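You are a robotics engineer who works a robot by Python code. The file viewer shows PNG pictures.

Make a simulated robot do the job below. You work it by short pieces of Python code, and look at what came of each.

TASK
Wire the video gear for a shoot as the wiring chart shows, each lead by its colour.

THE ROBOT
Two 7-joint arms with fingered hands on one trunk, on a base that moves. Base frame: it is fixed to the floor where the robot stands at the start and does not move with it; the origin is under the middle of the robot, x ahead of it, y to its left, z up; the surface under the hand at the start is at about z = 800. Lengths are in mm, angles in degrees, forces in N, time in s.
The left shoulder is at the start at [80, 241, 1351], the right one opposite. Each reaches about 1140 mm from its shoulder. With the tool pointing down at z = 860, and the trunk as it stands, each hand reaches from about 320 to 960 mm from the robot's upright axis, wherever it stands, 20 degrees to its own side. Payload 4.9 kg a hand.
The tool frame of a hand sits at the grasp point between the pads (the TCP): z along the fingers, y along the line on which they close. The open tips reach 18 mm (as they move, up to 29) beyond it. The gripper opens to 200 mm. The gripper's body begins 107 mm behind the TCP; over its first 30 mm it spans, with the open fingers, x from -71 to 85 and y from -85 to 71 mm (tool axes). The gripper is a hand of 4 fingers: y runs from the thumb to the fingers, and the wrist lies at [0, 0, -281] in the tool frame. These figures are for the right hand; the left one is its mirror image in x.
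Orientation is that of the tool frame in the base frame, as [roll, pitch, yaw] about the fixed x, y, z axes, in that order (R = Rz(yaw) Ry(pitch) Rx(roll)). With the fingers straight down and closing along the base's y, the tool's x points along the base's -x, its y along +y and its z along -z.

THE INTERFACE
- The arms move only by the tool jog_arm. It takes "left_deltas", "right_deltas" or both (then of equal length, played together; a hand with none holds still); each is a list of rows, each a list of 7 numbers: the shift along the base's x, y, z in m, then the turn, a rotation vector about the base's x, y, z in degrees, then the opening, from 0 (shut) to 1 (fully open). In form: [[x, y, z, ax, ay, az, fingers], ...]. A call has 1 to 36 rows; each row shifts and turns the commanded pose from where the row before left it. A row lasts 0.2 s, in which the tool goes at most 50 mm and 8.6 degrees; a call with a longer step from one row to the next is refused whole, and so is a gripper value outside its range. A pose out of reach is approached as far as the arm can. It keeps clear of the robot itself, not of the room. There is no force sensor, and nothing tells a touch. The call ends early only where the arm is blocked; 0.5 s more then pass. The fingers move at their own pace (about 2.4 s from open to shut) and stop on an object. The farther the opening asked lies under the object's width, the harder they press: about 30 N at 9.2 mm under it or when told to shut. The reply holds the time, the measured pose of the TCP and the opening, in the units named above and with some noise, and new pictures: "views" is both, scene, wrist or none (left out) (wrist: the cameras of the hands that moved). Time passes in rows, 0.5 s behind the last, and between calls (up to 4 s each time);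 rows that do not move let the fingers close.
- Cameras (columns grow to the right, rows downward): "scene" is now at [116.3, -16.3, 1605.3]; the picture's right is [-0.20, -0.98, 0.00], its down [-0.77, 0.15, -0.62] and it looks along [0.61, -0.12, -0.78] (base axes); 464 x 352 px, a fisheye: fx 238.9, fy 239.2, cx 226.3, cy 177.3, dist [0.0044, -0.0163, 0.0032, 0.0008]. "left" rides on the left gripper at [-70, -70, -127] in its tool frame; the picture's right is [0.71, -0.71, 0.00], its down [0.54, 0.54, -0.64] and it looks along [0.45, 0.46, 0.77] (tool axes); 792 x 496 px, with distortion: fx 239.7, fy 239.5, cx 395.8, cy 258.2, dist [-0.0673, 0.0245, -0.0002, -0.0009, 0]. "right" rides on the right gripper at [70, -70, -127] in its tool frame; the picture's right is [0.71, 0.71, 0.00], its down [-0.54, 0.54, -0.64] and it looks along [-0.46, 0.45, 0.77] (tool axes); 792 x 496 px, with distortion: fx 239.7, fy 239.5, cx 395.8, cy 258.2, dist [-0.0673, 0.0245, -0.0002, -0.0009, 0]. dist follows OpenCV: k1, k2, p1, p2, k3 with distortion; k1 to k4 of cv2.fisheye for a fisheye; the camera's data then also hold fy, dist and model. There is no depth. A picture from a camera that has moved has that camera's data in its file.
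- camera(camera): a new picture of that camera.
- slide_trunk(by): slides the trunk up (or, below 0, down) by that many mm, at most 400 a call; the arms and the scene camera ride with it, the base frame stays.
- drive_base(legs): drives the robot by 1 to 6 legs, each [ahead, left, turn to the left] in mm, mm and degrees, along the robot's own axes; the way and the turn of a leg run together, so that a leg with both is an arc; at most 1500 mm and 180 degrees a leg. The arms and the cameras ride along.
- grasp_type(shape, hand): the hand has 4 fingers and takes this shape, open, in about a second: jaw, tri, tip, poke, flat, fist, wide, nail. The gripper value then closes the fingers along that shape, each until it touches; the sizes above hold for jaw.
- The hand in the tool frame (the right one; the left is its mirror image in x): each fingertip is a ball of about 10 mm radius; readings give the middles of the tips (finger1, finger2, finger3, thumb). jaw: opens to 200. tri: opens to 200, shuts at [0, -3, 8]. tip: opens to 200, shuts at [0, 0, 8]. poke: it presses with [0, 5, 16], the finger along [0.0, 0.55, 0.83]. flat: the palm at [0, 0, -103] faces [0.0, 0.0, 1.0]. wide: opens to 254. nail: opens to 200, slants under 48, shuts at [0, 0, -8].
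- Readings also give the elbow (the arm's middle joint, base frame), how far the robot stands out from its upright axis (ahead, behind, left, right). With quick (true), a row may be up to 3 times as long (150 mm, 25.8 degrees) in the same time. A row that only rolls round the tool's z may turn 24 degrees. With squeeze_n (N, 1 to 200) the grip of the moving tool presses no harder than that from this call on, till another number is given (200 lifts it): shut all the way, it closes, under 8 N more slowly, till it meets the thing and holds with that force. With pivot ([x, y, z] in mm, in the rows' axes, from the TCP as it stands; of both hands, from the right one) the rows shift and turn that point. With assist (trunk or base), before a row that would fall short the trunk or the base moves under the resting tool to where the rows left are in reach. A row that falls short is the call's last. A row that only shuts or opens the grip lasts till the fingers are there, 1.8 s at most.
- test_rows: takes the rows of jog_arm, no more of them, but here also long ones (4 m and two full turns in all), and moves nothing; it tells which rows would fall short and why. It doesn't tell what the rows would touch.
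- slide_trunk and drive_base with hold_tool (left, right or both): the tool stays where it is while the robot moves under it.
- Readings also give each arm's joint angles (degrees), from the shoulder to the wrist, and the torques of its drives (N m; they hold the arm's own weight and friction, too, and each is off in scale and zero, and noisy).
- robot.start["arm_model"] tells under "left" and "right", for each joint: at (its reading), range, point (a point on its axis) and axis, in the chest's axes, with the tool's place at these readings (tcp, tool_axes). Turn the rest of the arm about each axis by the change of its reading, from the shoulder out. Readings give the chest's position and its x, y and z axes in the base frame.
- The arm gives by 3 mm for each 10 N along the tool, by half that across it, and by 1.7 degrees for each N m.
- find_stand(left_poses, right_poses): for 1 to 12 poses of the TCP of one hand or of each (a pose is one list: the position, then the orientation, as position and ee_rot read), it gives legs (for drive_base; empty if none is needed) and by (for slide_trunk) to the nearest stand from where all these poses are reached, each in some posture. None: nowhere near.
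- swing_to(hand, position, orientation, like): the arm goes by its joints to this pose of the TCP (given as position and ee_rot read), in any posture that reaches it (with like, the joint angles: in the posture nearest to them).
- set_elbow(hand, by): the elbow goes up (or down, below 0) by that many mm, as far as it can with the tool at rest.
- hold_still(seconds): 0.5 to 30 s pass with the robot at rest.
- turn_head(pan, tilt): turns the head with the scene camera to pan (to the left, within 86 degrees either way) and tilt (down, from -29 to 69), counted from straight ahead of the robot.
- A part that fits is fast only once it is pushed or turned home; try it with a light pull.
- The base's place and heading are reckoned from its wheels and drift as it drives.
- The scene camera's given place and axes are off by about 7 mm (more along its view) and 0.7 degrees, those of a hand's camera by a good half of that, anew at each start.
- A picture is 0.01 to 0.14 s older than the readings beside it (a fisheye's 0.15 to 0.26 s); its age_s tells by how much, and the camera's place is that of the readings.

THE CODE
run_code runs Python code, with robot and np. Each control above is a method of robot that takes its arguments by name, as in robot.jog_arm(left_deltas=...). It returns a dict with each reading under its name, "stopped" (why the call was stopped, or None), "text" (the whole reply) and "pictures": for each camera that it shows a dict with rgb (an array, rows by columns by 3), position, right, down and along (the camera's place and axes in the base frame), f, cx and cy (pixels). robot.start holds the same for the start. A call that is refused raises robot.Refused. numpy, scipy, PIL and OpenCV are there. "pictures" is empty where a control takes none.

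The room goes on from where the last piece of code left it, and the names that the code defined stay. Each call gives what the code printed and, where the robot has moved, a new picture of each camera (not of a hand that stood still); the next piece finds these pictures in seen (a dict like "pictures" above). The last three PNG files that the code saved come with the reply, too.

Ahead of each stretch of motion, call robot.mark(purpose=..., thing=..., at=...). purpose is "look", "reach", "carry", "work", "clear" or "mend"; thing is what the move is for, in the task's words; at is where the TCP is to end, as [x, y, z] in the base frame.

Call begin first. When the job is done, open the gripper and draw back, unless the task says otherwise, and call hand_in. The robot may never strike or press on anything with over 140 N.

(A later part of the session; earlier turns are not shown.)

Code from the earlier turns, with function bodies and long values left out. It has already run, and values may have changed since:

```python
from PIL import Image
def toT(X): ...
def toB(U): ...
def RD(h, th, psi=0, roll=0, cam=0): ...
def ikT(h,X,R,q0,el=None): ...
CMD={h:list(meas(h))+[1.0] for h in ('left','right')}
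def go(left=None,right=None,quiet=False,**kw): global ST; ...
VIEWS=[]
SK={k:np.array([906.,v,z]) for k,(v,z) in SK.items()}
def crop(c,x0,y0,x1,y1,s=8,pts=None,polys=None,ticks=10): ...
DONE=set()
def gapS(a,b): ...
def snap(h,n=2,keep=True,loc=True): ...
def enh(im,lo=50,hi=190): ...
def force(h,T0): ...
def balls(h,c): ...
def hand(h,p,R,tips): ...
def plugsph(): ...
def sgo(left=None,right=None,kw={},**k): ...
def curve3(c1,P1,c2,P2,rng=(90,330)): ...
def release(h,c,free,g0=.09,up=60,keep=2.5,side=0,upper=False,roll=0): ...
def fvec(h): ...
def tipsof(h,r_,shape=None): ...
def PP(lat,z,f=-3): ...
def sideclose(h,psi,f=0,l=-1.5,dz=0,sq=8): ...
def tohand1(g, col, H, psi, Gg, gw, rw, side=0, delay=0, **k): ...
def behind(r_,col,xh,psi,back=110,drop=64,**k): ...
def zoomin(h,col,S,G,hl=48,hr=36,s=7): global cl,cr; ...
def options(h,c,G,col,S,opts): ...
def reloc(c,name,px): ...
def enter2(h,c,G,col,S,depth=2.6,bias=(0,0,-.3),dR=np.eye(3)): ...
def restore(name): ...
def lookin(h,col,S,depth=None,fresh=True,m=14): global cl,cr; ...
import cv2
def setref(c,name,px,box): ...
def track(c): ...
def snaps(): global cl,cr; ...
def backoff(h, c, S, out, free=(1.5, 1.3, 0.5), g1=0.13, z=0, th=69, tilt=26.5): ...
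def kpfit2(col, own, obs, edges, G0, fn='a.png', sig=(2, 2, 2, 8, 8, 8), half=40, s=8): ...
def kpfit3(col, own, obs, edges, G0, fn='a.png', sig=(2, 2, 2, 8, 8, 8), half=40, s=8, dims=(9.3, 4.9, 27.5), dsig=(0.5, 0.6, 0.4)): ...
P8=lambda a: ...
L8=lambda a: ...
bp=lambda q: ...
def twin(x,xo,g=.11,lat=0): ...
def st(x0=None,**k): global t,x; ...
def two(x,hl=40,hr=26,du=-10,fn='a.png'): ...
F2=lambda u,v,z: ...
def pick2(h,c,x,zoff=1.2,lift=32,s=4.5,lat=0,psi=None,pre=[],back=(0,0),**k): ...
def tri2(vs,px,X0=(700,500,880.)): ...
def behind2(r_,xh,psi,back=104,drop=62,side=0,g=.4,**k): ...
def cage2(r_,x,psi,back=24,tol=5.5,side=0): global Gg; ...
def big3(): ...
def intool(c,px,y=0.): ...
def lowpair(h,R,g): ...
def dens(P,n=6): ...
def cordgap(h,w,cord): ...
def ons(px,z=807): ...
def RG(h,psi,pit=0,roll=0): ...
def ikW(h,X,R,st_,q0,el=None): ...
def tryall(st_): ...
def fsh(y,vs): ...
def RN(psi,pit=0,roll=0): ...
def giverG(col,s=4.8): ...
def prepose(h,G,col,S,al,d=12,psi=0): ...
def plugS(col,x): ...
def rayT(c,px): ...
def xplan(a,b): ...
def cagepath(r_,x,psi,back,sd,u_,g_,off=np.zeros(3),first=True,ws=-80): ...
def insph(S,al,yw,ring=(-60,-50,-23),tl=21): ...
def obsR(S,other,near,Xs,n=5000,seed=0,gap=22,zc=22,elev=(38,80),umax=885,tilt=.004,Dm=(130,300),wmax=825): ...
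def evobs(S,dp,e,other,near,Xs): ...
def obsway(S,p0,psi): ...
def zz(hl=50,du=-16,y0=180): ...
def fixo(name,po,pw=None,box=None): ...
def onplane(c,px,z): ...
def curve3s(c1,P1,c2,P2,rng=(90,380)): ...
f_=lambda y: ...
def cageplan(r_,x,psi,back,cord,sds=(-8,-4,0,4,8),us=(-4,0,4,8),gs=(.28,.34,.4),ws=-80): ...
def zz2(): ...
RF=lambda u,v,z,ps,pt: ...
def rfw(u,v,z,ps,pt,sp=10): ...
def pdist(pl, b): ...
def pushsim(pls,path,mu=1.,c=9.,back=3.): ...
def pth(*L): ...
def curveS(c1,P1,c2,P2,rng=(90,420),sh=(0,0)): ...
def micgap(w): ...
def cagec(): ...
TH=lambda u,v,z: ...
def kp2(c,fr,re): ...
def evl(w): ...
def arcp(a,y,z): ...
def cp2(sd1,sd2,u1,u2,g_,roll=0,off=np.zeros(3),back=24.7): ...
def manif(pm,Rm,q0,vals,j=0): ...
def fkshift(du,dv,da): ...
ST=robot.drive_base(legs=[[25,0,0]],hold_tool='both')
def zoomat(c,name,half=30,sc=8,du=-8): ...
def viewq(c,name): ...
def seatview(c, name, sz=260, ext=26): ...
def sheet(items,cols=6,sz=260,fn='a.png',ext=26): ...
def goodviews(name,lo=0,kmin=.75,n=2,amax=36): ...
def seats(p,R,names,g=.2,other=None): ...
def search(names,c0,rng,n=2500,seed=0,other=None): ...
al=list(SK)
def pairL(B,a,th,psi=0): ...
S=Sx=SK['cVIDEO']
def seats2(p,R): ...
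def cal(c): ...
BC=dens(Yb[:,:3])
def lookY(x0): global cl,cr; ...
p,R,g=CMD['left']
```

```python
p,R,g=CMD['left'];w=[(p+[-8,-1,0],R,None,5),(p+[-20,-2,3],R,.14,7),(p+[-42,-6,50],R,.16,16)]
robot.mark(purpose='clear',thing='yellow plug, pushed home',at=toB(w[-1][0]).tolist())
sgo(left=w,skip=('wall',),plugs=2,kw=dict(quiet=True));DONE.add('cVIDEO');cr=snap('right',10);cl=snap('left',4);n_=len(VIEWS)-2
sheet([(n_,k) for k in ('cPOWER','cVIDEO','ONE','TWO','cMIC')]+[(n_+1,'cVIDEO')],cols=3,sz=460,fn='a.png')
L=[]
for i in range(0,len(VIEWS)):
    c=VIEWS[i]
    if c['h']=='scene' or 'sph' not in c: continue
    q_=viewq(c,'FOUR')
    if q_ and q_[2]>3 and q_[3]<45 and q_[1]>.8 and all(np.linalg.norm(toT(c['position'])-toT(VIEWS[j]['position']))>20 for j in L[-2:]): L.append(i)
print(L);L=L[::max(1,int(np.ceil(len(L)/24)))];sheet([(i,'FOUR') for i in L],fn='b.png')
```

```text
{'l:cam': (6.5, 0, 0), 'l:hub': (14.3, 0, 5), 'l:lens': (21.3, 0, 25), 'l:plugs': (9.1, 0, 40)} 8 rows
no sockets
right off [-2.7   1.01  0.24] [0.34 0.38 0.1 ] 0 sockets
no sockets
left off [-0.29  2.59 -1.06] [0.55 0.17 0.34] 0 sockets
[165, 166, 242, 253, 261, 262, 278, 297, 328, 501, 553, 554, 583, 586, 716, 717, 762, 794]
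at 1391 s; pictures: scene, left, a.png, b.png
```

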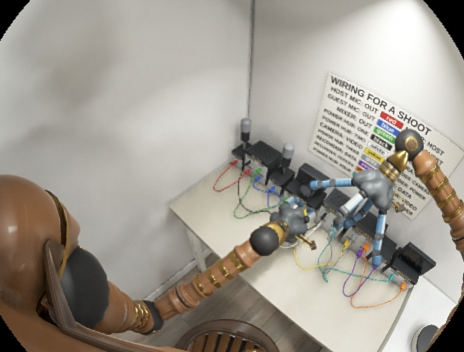

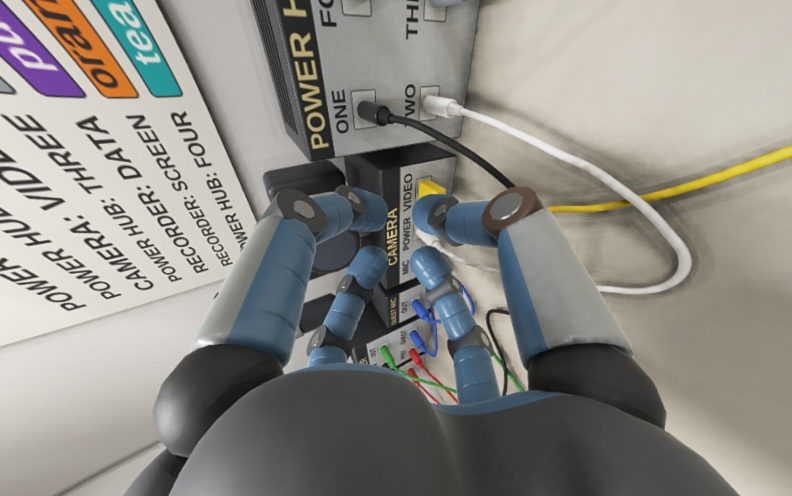

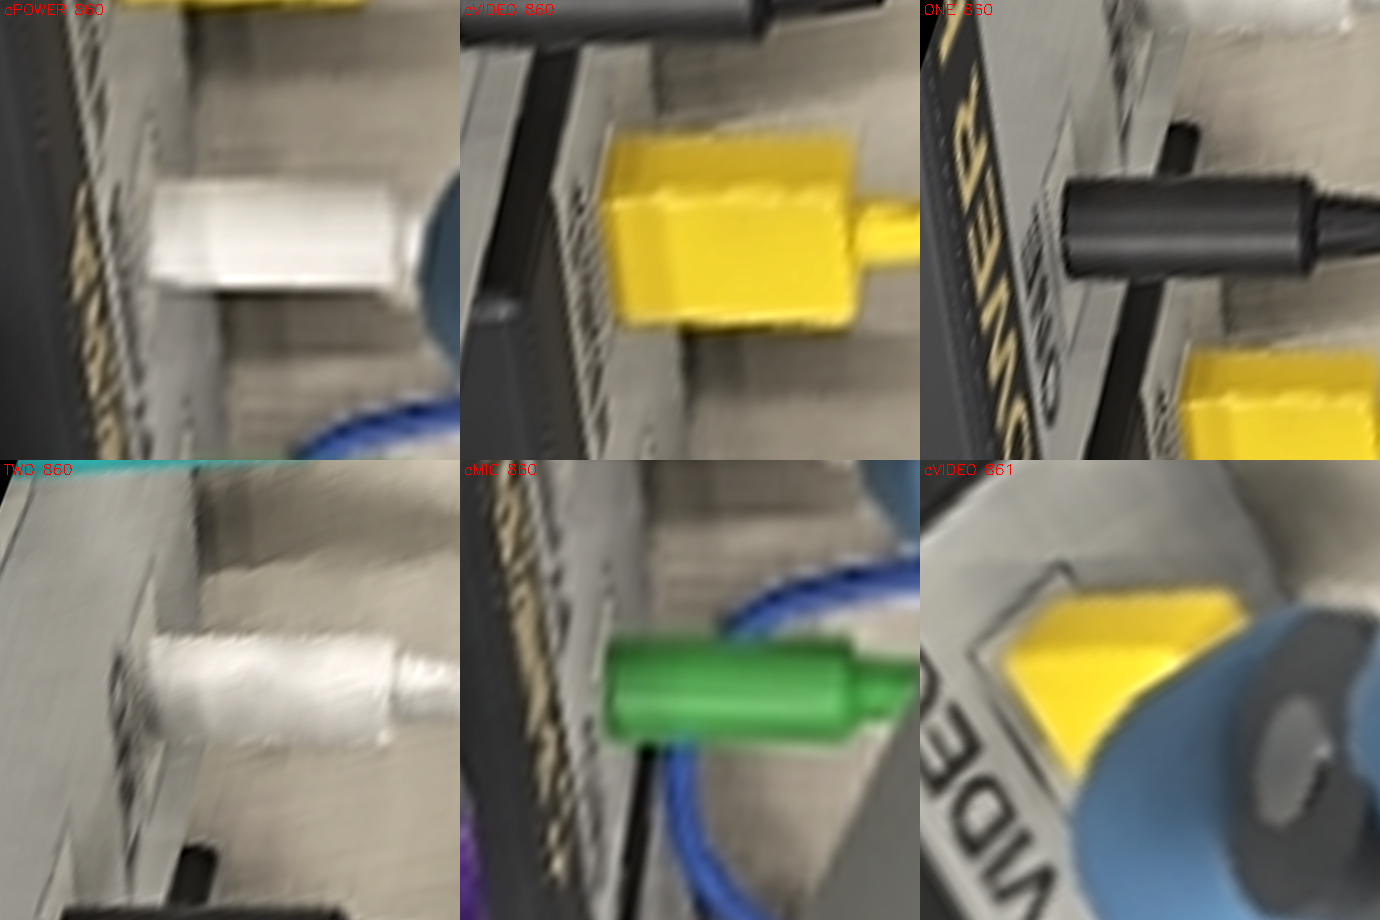

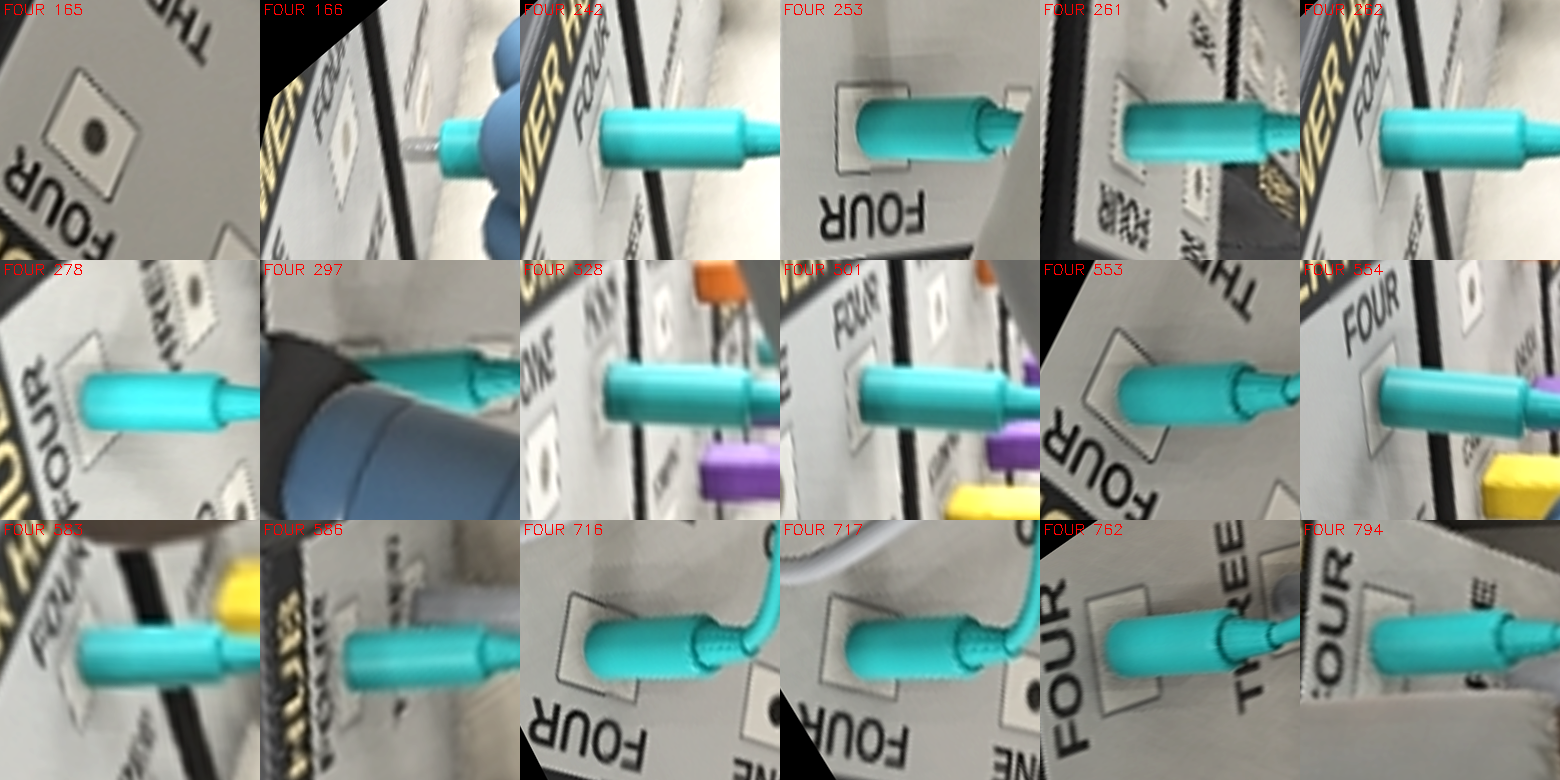

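```python
print([(i,VIEWS[i]['h']) for i in range(808,816)])
vl=[VIEWS[i] for i in range(810,815) if VIEWS[i]['h']=='left'];cA=VIEWS[811];cB=VIEWS[812];cC=VIEWS[850]
Image.fromarray(np.vstack([enh(crop(cal(cA),400,0,792,160,4),0,230),cv2.resize(enh(crop(cal(cB),180,0,572,230,4),0,230),(1568,920))])).save('a.png')
cs=snap('scene',10);Image.fromarray(enh(crop(cs,310,205,400,305,12),40,240)).save('b.png')
```

```text
[(808, 'right'), (809, 'left'), (810, 'right'), (811, 'left'), (812, 'right'), (813, 'right'), (814, 'left'), (815, 'right')]
at 1391 s; pictures: a.png, b.png
```

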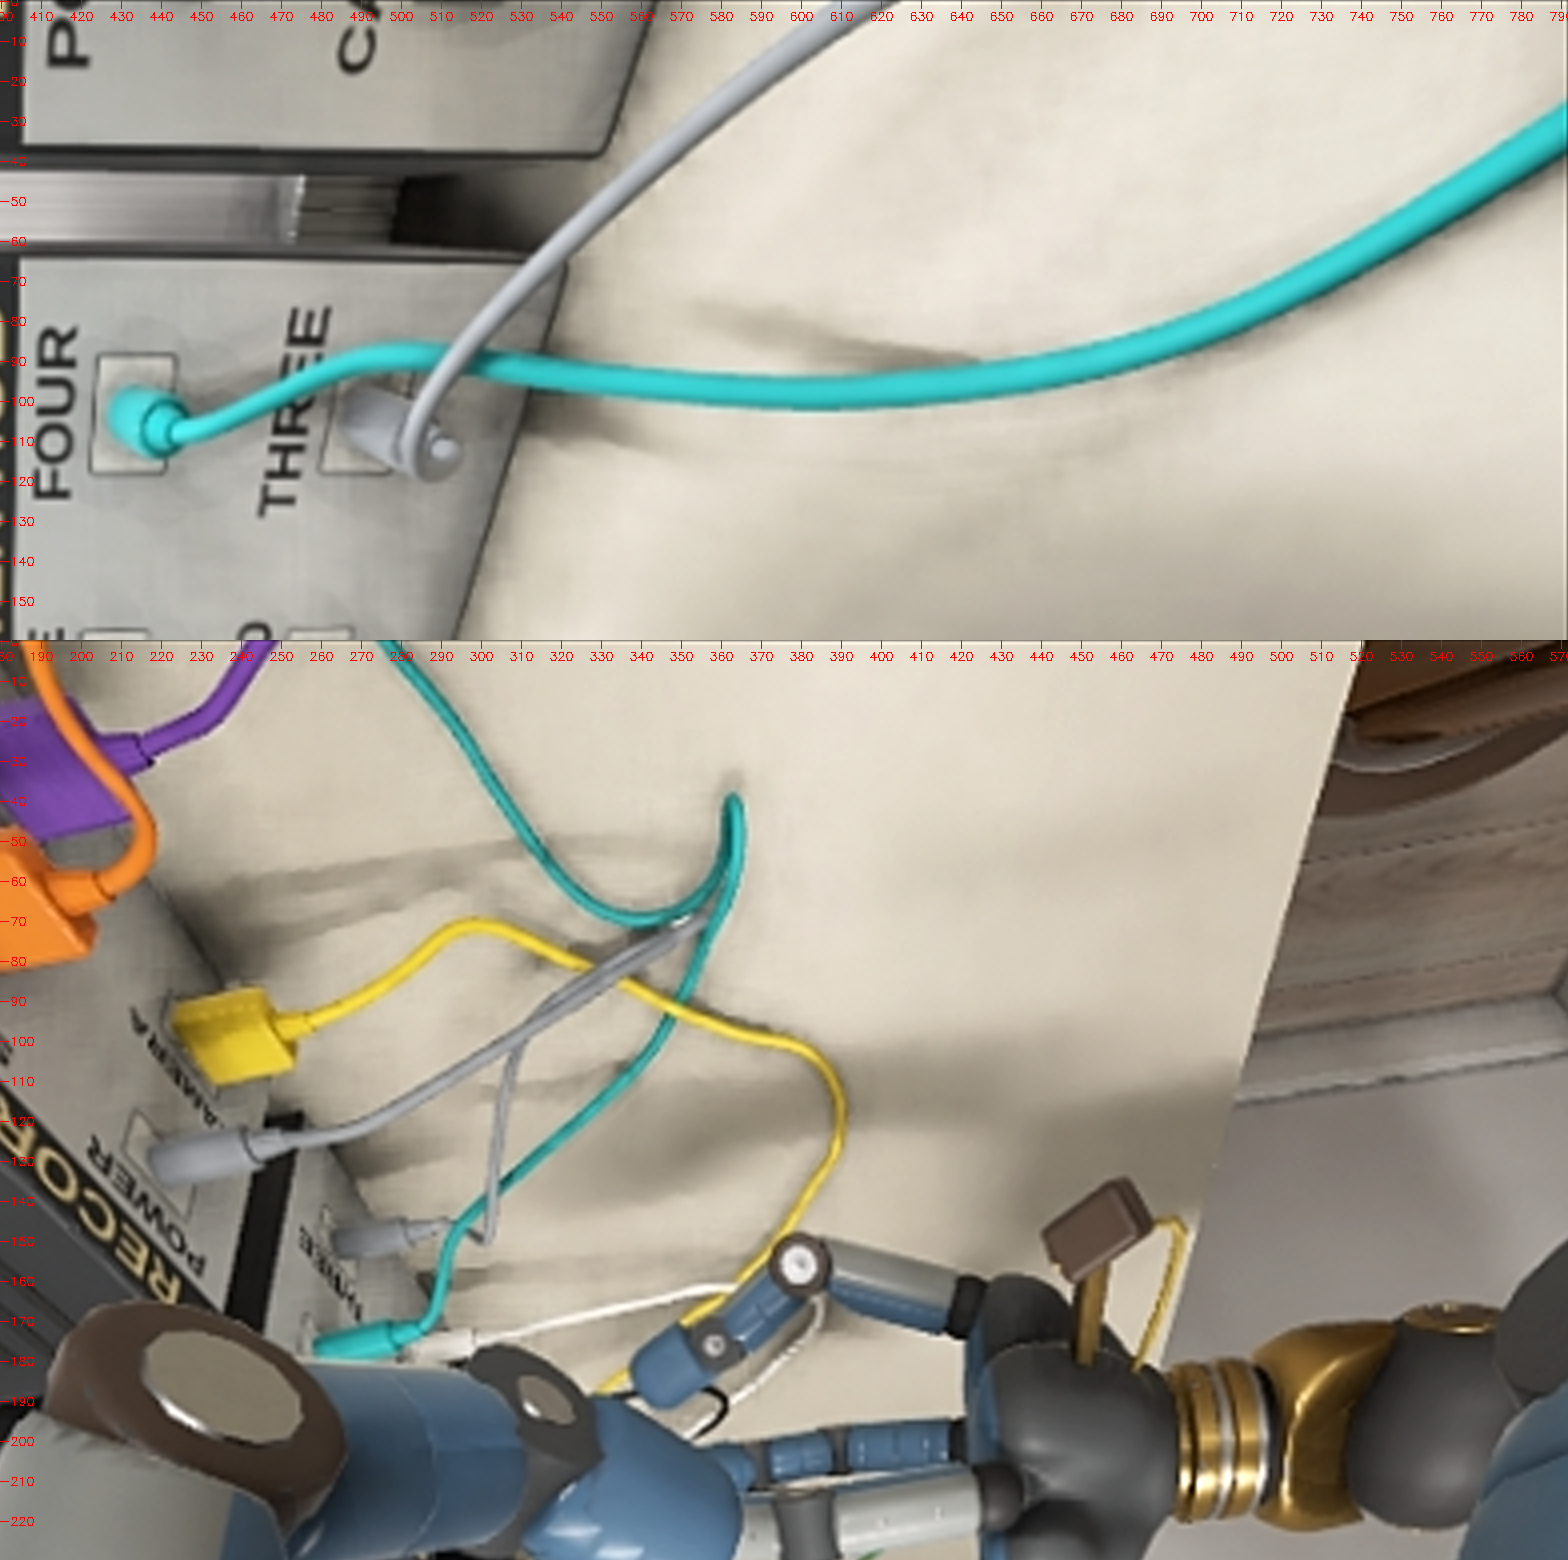

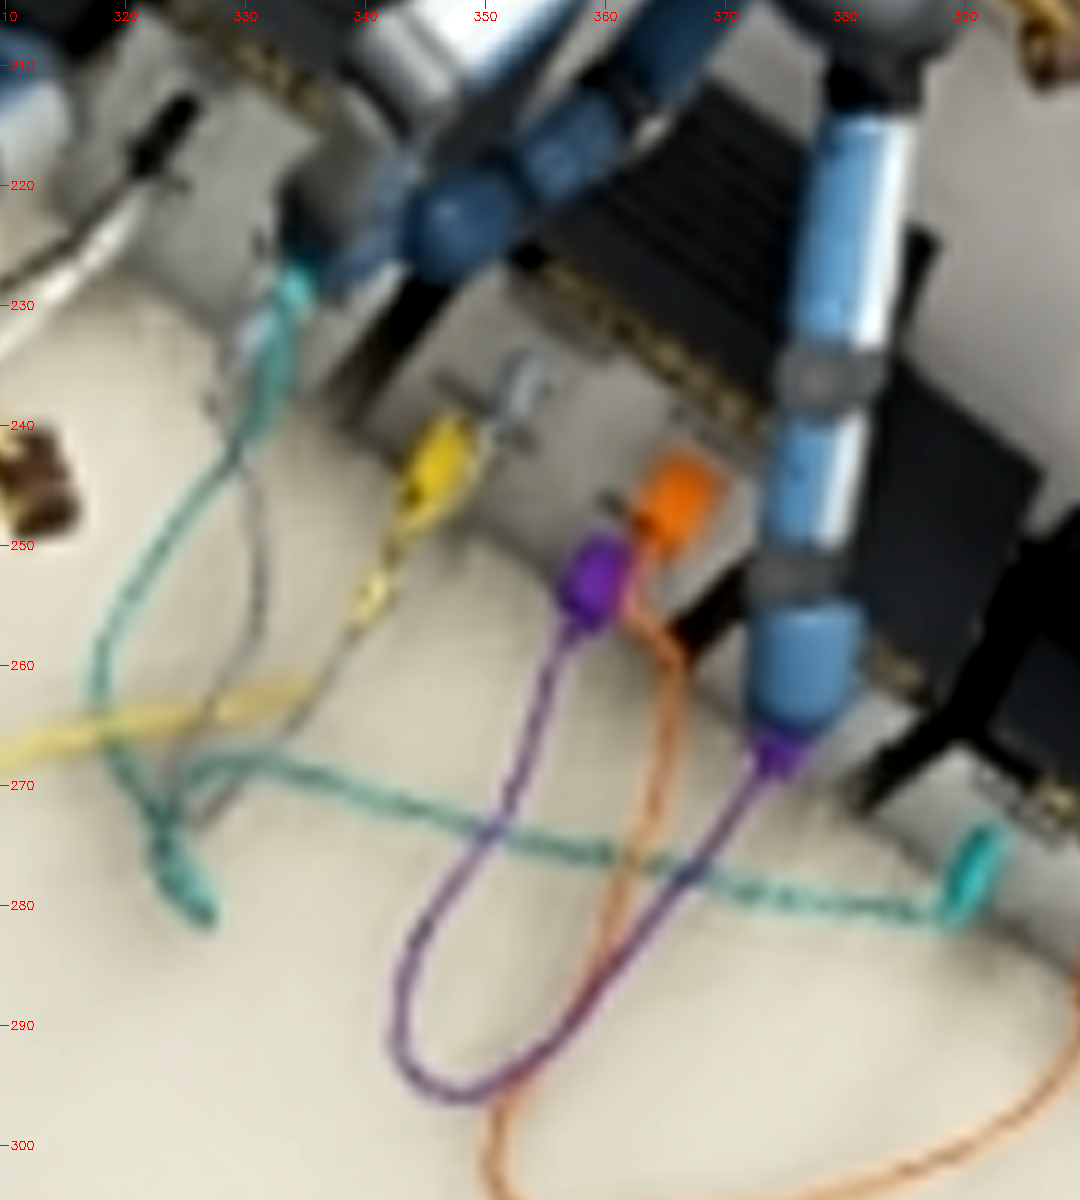

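```python
Yt=curve3(cA,[(446,107),(460,102),(480,92),(500,88),(530,92),(570,97),(620,97),(680,88)],cB,[(283,173.5),(288,170),(290,160),(294,148),(303,139),(320,124),(337,110),(347,95),(355,77)],rng=(120,330));print(Yt.round())
Yg=curve3(cA,[(509,117),(502,110),(507,98),(520,82),(545,62),(580,30),(610,5)],cB,[(283,147),(293,147),(301,150),(303,140),(305,120),(308,104),(318,94),(335,82),(352,71)],rng=(120,330));print(Yg.round())
TC=dens(np.r_[[[866.5,163,892.5]],Yt[1:,:3]]);GC=np.r_[dens(Yg[:,:3]),dens(np.array([[867,86,894],[845,88,885],[800,92,855],[755,98,828.]]))]
S=Sx=SK['FOUR'];col='teal';DONE.discard('FOUR')
def cageF(tl,yw=0,back=23.5):
    R_=RD('left',90-tl,yw,0,90);return S+[-back,0,0]-R_@[0,0,8],R_
for tl in (6,10,14):
    p_,R_=cageF(tl);LS=hand('left',p_,R_,tipsof('left',13));print(tl,gapS(LS,np.c_[TC[:,:3],np.full(len(TC),2.)]),gapS(LS,np.c_[GC[:,:3],np.full(len(GC),2.)]),gapS(LS,np.c_[BC[:,:3],np.full(len(BC),2.)]),gapS(LS,plugsph()),ikT('left',p_,R_,ST['left_joint angles'])[0].round())
LS=hand('left',*cageF(10),tipsof('left',13))
for p_,e_ in (((748,60,1070),(70,-3,36)),((748,30,1060),(70,-3,36)),((752,82,1030),(61,28,45)),((748,-10,1060),(70,-3,36)),((748,-30,1050),(70,-3,36))):
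    o,A_=seats(np.array(p_,float),RG('right',*e_),al,other=LS);print(p_,o,gapS(A_,LS)[0])
```

```text
[[865. 162. 893.   0.]
 [858. 158. 884.   0.]
 [852. 151. 873.   0.]
 [844. 148. 863.   0.]
 [832. 149. 848.   0.]
 [817. 149. 830.   0.]
 [798. 147. 816.   0.]
 [781. 143. 805.   0.]]
[[850. 166. 848.   0.]
 [844. 161. 858.   0.]
 [839. 153. 859.   0.]
 [833. 143. 856.   0.]
 [827. 133. 847.   0.]
 [819. 121. 838.   0.]
 [813. 113. 832.   0.]]
6 (np.float64(2.3), 61, 13) (np.float64(0.8), 66, 23) (np.float64(17.5), 48, 13) (np.float64(23.2), 41, 17) [-85.  -4.  34. 102. -59. -30. 106.]
10 (np.float64(1.3), 61, 13) (np.float64(3.0), 66, 23) (np.float64(16.3), 48, 13) (np.float64(24.4), 41, 17) [-86.  -4.  35. 105. -49. -34.  96.]
14 (np.float64(0.7), 61, 12) (np.float64(5.8), 66, 22) (np.float64(15.6), 48, 13) (np.float64(24.9), 41, 44) [-86.  -3.  36. 107. -41. -38.  88.]
(748, 60, 1070) {'rPOWER': (3.8, 12), 'rCAMERA': (3.5, 10)} 95.3
(748, 30, 1060) {'THREE': (1.5, 9), 'rPOWER': (2.7, 12), 'rCAMERA': (2.5, 10)} 91.1
(752, 82, 1030) {} 52.8
(748, -10, 1060) {'THREE': (1.3, 8), 'rPOWER': (2.0, 11), 'rSCREEN': (3.5, 12), 'rCAMERA': (1.9, 9), 'rDATA': (3.3, 10)} 86.1
(748, -30, 1050) {'rPOWER': (1.8, 11), 'rSCREEN': (2.9, 12), 'rCAMERA': (1.7, 9), 'rDATA': (2.7, 10)} 79.7
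at 1391 s; pictures: none, as the robot has not moved
```

```python
I4=((748,0,1060),RG('right',70,-3,36));off=np.array([-.3,1.8,-1.]);pF,RF=cageF(12);pF=pF-off
wl=[((815,262,945),RD('left',66,0,0,90),.17,16,4),((812,185,955),RD('left',74,0,0,90),.2,20,4),(pF+[-46,-1,40],RD('left',77,0,0,90),.2,16,4),(pF+[-20,-2,18],RF,.2,10),(pF+[-4,-1.5,10],RF,.175,7),(pF+[0,-1.3,-1.2],RF,.14,5)]
CC=np.r_[TC[:,:3],GC[:,:3],BC[:,:3]];print(cordgap('left',wl,CC))
robot.mark(purpose='mend',thing='teal plug in POWER HUB FOUR, leaning',at=toB(pF).tolist())
sgo(left=wl,right=[(*I4,None,22)],skip=('wall',),v=True);print('short' in ST['text']);cr=snap('right',10);cl=snap('left',6);n_=len(VIEWS)-2;T0=np.array(ST['left_joint torques'])
sheet([(n_,k) for k in ('rPOWER','rSCREEN','rCAMERA','rDATA','THREE','FOUR')],cols=3,sz=460,fn='b.png')
print((balls('left',cl)-S).round(1),cagec());two(np.r_[S-[13.85,0,0],0,0,0],hl=40,hr=34,du=-16)
```

```text
[(27, 18, 59), (29, 26, 58), (34, 34, 56), (41, 41, 54), (40, 40, 54), (45, 45, 36), (44, 44, 36), (48, 48, 36), (44, 44, 36), (37, 37, 54), (32, 32, 54), (24, 24, 54), (18, 18, 54), (12, 12, 54), (8, 8, 54), (5, 5, 36), (5, 5, 36), (7, 7, 36), (7, 6, 58), (9, 7, 58), (12, 5, 66)]
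{'l:hub': (9.8, 20, 0), 'l:rec': (20.7, 20, 2)} 21 rows
left [-84. -10.  27. 105. -45. -56.  63.   0.] [-80.  -3.  46. 125. -10. -36.  91.   0.]
right [  59.   71.  -87.  115.  113. -104.  -84.    0.] [  76.   72.  -82.  119.  113. -100.  -73.    0.]
left pos [874.26 163.24 893.6 ] err [ 0.35  2.11 -2.23] rot [0.21 0.25 0.57] gap 29.0 q [-85.2  -3.2  33.9 105.9 -46.1 -37.   92.3] el [228.53 345.26 899.9 ]
right pos [ 744.61    0.92 1060.7 ] err [-3.39  0.92  0.7 ] rot [0.2  0.25 0.08] gap 39.2 q [ 76.7  76.5 -89.2 120.7 115.2 -99.3 -85.2] el [ 714.66 -411.5  1242.9 ]
False
no sockets
right off [-3.22  0.42  0.24] [0.2  0.23 0.12] 0 sockets
no sockets
left off [ 0.15  1.68 -2.37] [0.21 0.22 0.52] 0 sockets
[[-23.7 -13.4   9.8]
 [-24.2  10.7  10.2]
 [-28.6   9.7 -13.8]
 [-27.6 -14.8 -15.9]] [-26.1  -2.4  -2.5]
at 1396 s; pictures: scene, right, left, b.png, a.png
```

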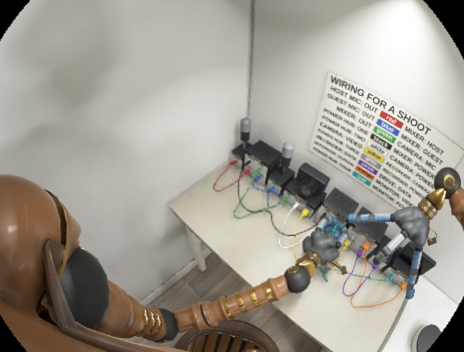

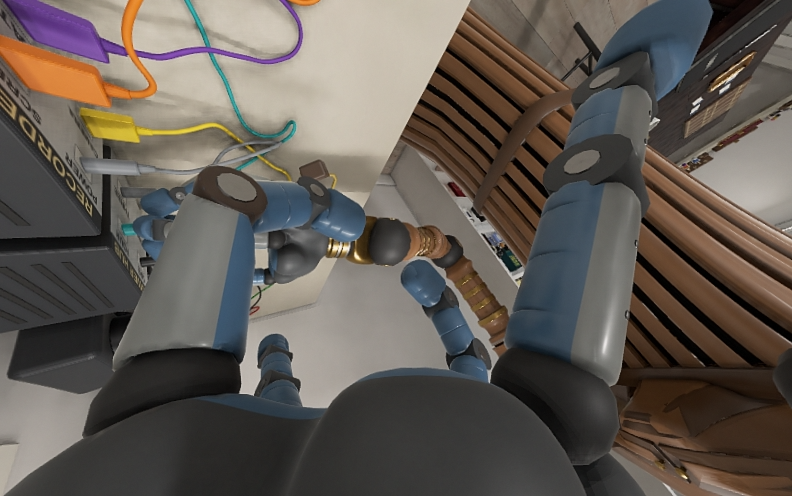

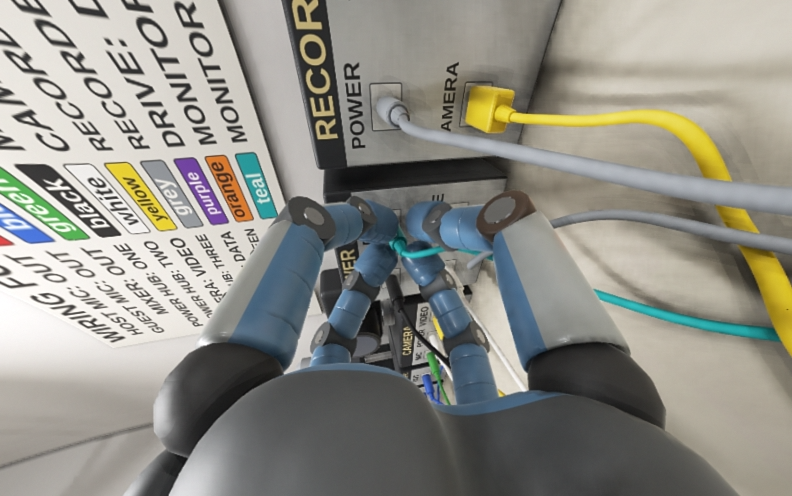

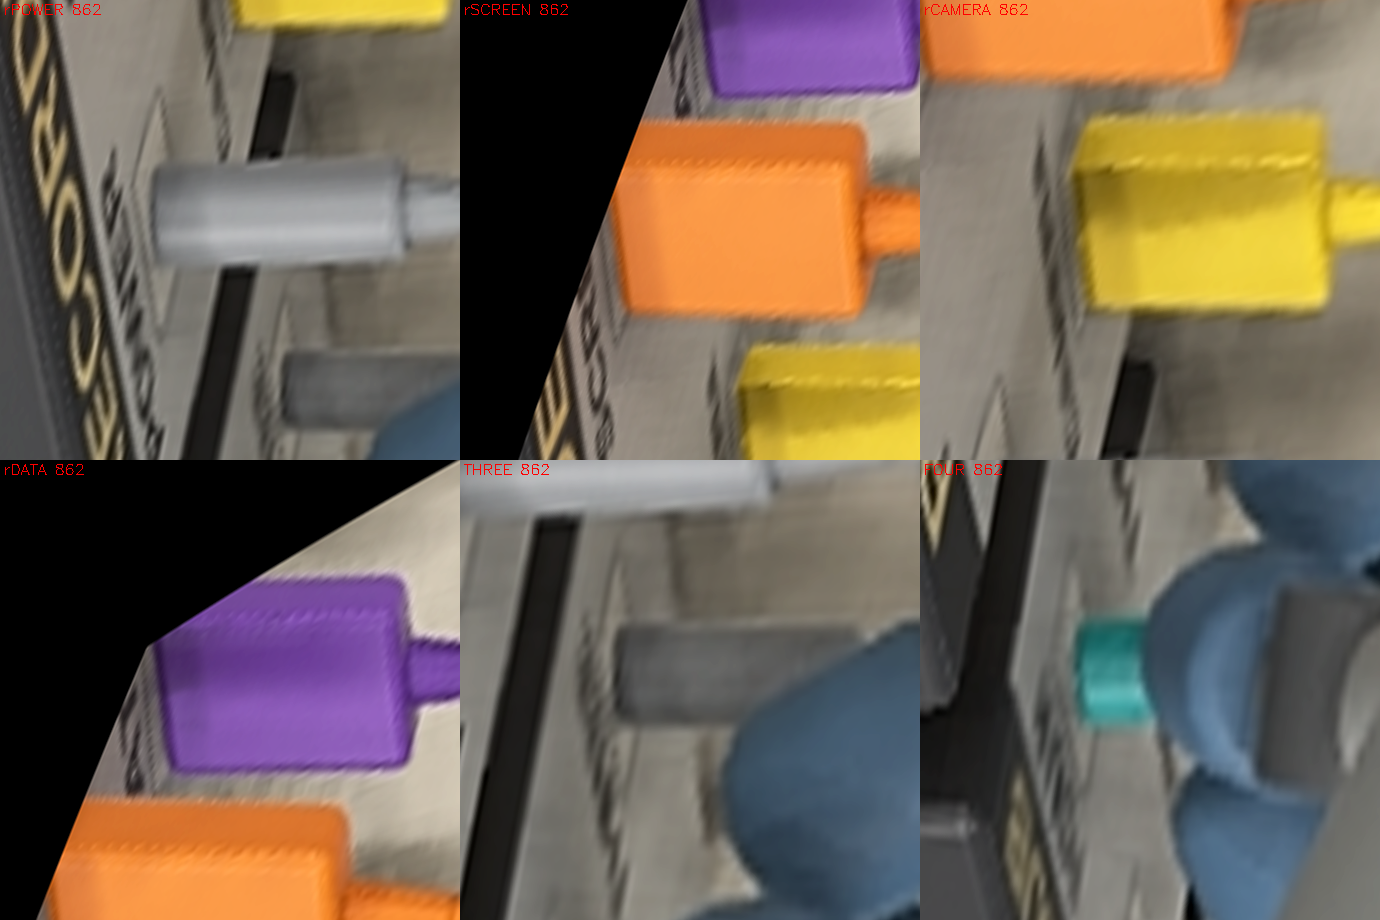

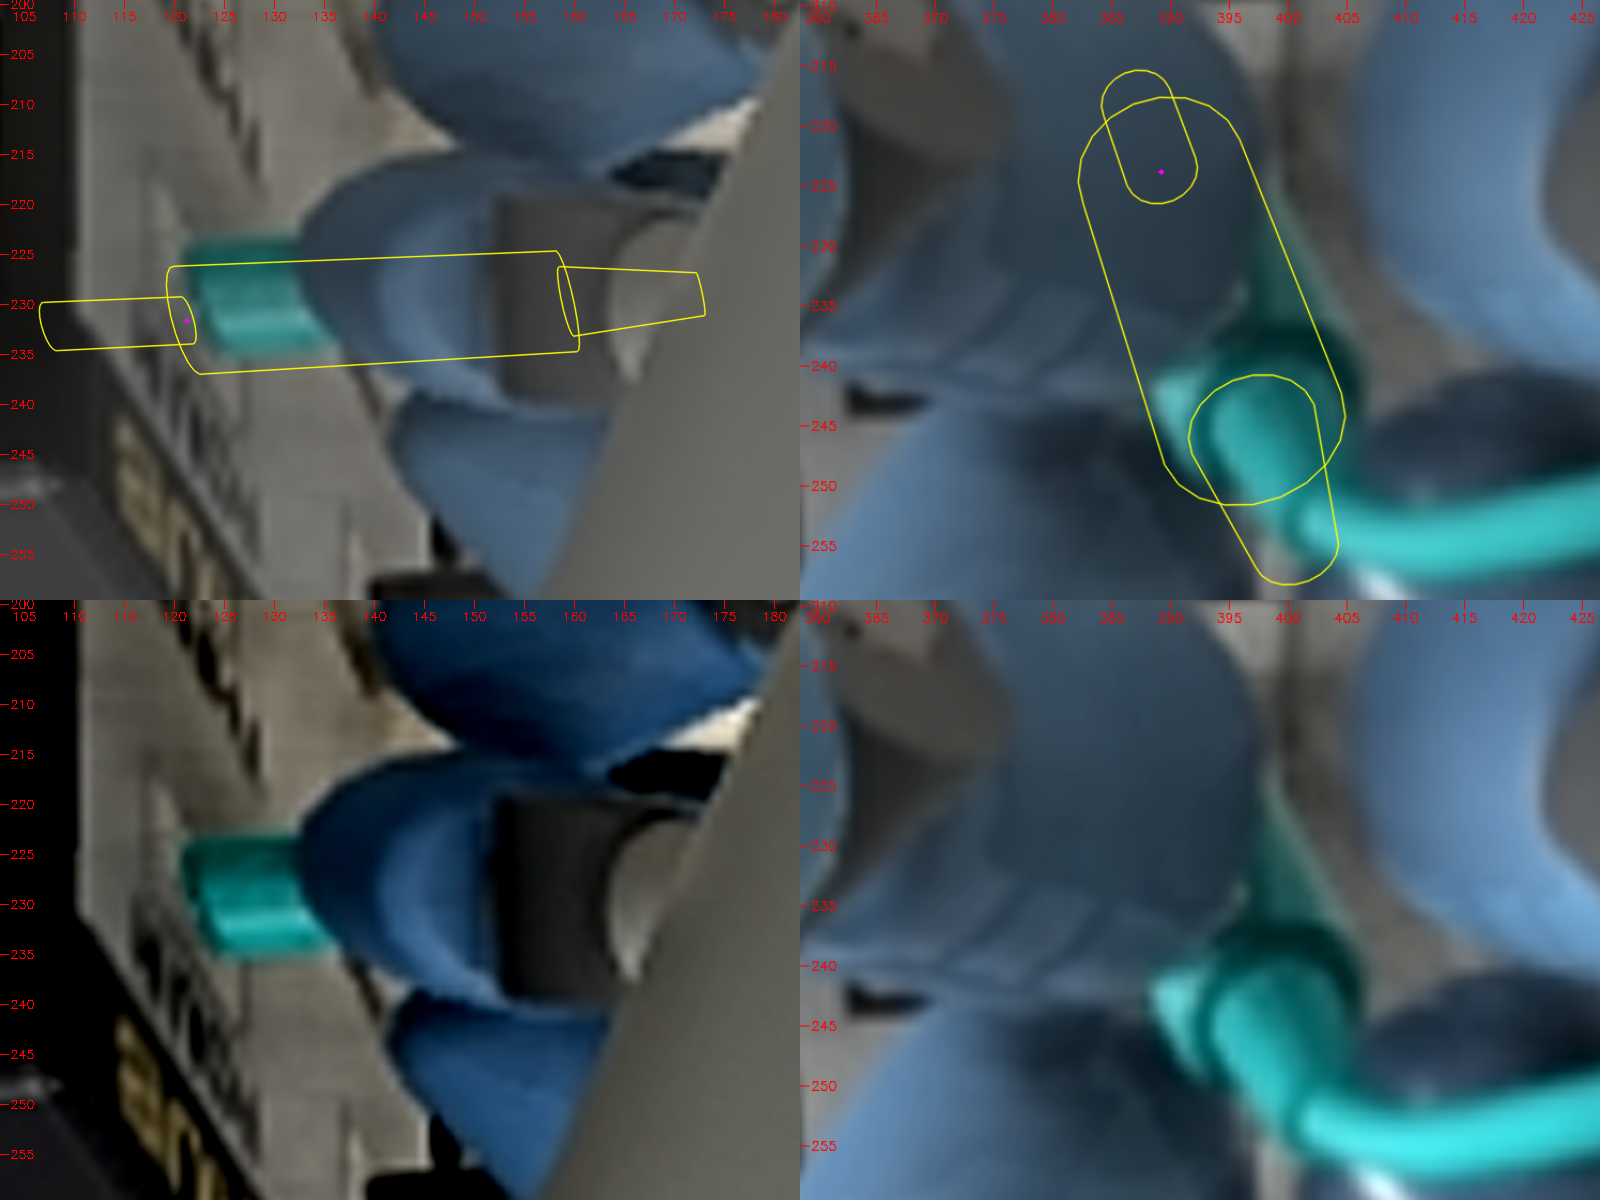

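```python
p,R,g=CMD['left'];go(left=[(p+[0,.9,2.1],R,None,2),(None,None,0)],squeeze_n=10,quiet=True)
cl=snap('left',3);print(cagec(),ST['left_fingertips']);FREE=cl['off'].copy();T0=np.array(ST['left_joint torques']);c_=cagec();assert np.abs(c_[1:]).max()<3
p,R,g=CMD['left'];d_=np.array([0,-c_[1],-c_[2]])*.8
go(left=[(p+d_+[2,0,0],R,None,1.5),(p+d_+[5.5,0,0],R,None,1.8)],quiet=True);cl=snap('left',3);cr=snap('right',6);print(cagec(),fvec('left').round(1),ST['left_fingertips'],'short' in ST['text']);two(np.r_[S-[13.85,0,0],0,0,0],hl=40,hr=34,du=-16)
```

```text
no sockets
left off [-0.34  2.08 -2.24] [0.22 0.22 0.55] 0 sockets
[-23.4  -0.3  -1.7] [[-13.1, -0.2, 8.7], [0.5, 12.3, 8.6], [14.5, 0.1, 8.3], [-0.1, -14.4, 7.9]]
no sockets
left off [-4.51  1.86 -2.05] [0.44 0.27 0.57] 0 sockets
no sockets
right off [-4.77  0.91  2.43] [0.17 0.17 0.07] 0 sockets
[-21.7  -0.6  -0. ] [-8.8  0.1 -1.1] [[-12.6, -0.9, 9.9], [1.1, 12.1, 8.3], [13.3, -0.4, 8.9], [-0.1, -14.4, 7.9]] False
at 1398 s; pictures: scene, left, a.png
```

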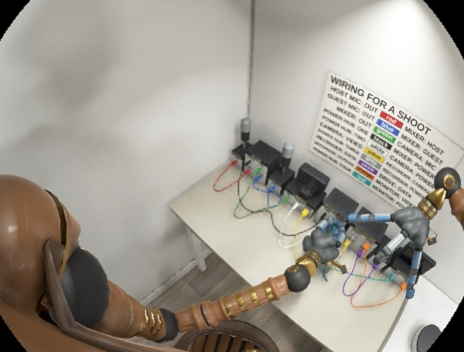

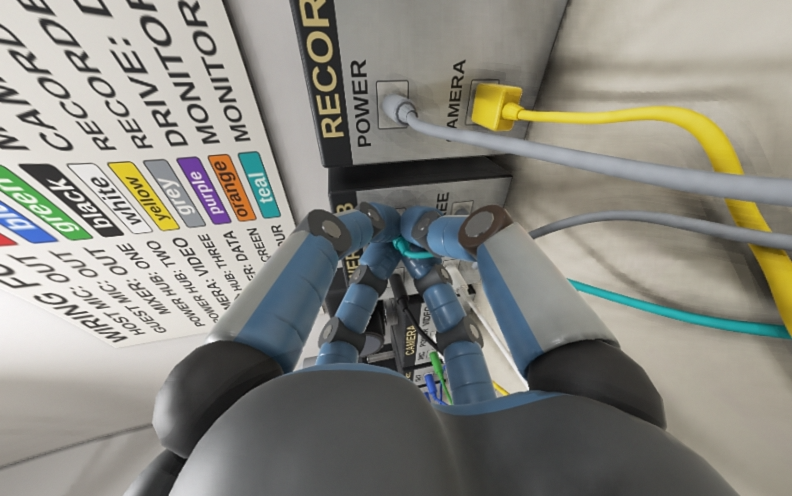

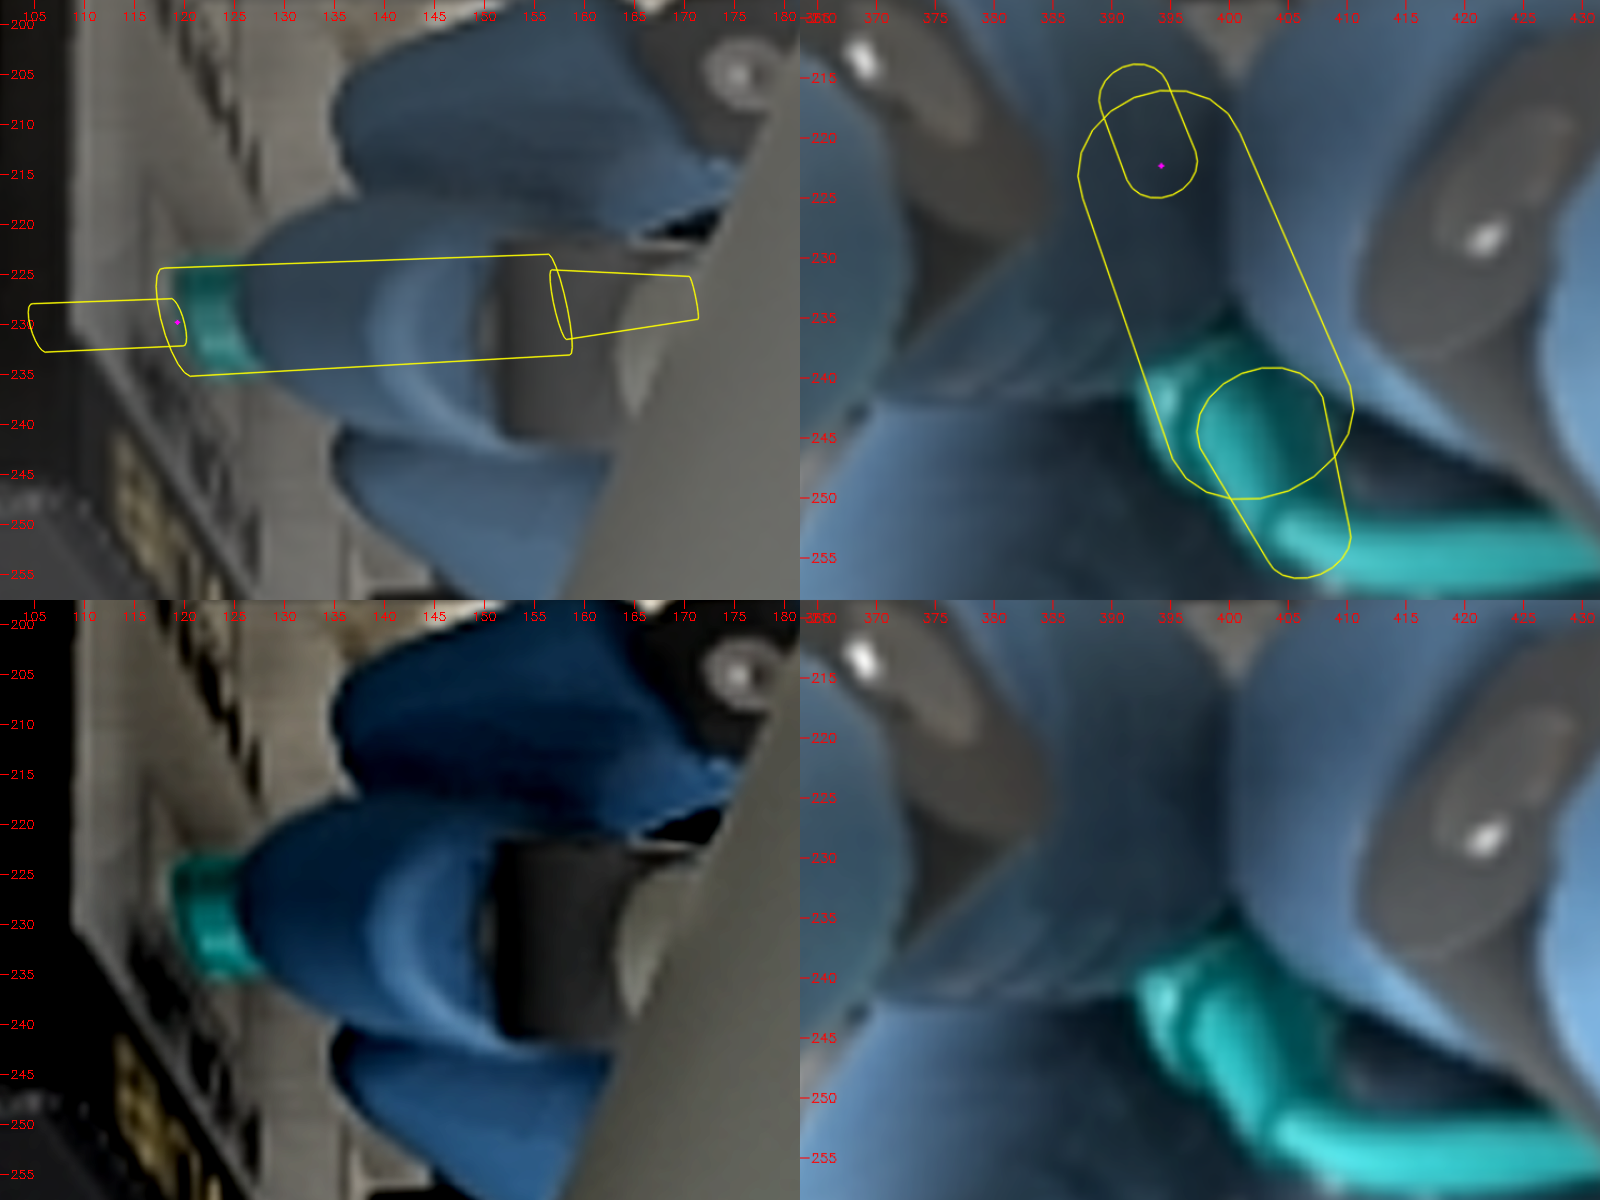

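```python
p,R,g=CMD['left'];go(left=[(p+[1.8,.2,-.5],R,None,1.5)],quiet=True);cl=snap('left',3);print(cagec(),fvec('left').round(1))
w=release('left',cl,FREE,g0=.085,keep=1.,upper=True)[:3];p0,R0=w[2][0],w[2][1]
w=w+[(p0+[-4,-.5,8],R0,.175,7),(p0+[-19,-1.5,17],R0,.2,9),(p0+[-48,0,42],R0,.22,15),(p0+[-110,40,80],RD('left',76,3,0,90),.3,22,4)]
print(cordgap('left',w,CC))
robot.mark(purpose='clear',thing='teal plug, pushed home',at=toB(w[-1][0]).tolist())
sgo(left=w,skip=('wall',),room=-2,kw=dict(squeeze_n=200));DONE.add('FOUR');cr=snap('right',10);cl=snap('left',6);n_=len(VIEWS)-2
sheet([(n_,k) for k in ('FOUR','THREE','rPOWER')]+[(n_+1,k) for k in ('FOUR','THREE','ONE')],cols=3,sz=460,fn='a.png')
Image.fromarray(cl['rgb']).resize((1584,992),Image.BICUBIC).save('b.png')
for c0,rg_ in (((748,-235,1030,70,-3,36),(30,60,50,15,15,12)),((780,-60,1030,45,-15,20),(40,80,50,30,15,20))):
    b_=search(al[17:],c0,rg_,n=1500);print(round(b_[0],1),b_[1].round(),round(b_[3]),b_[2],ikT('right',b_[1][:3],RG('right',*b_[1][3:]),ST['right_joint angles'])[0].round())
```

```text
no sockets
left off [-5.96  1.66 -1.45] [0.45 0.28 0.58] 0 sockets
[-21.4  -0.6   0.1] [-15.9   2.4  -0.6]
[(5, 3, 61), (8, 5, 59), (7, 4, 59), (10, 7, 58), (7, 7, 58), (7, 7, 36), (8, 8, 54), (15, 15, 54), (25, 25, 54), (36, 36, 54), (46, 46, 36), (60, 60, 36), (76, 76, 36), (92, 92, 36)]
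{'l:hub': (7.1, 0, 0), 'l:plugs': (21.9, 4, 40)} 14 rows
left pos [761.25 204.45 979.2 ] err [-1.34  2.41 -0.38] rot [0.22 0.05 0.12] gap 60.3 q [-84.5 -16.   25.6 129.9 -42.8 -55.9  90.6] el [173.68 422.69 906.2 ]
no sockets
right off [-4.27  1.05  2.02] [0.17 0.19 0.06] 0 sockets
no sockets
left off [-1.64  2.55 -0.27] [0.2  0.02 0.2 ] 0 sockets
4.4 [ 744. -245. 1024.   74.   -2.   35.] 53 {'drive': (1.5, 8), 'moPOWER': (2.2, 10), 'moVIDEO': (4.3, 11)} [  97.   98. -109.  115.  117.  -91. -126.]
2.8 [ 771.  -76. 1026.   61.  -17.   27.] 37 {'drive': (1.5, 10), 'moPOWER': (2.8, 10)} [  79.   82.  -96.  117.  109. -102.  -80.]
at 1402 s; pictures: scene, left, a.png, b.png
```

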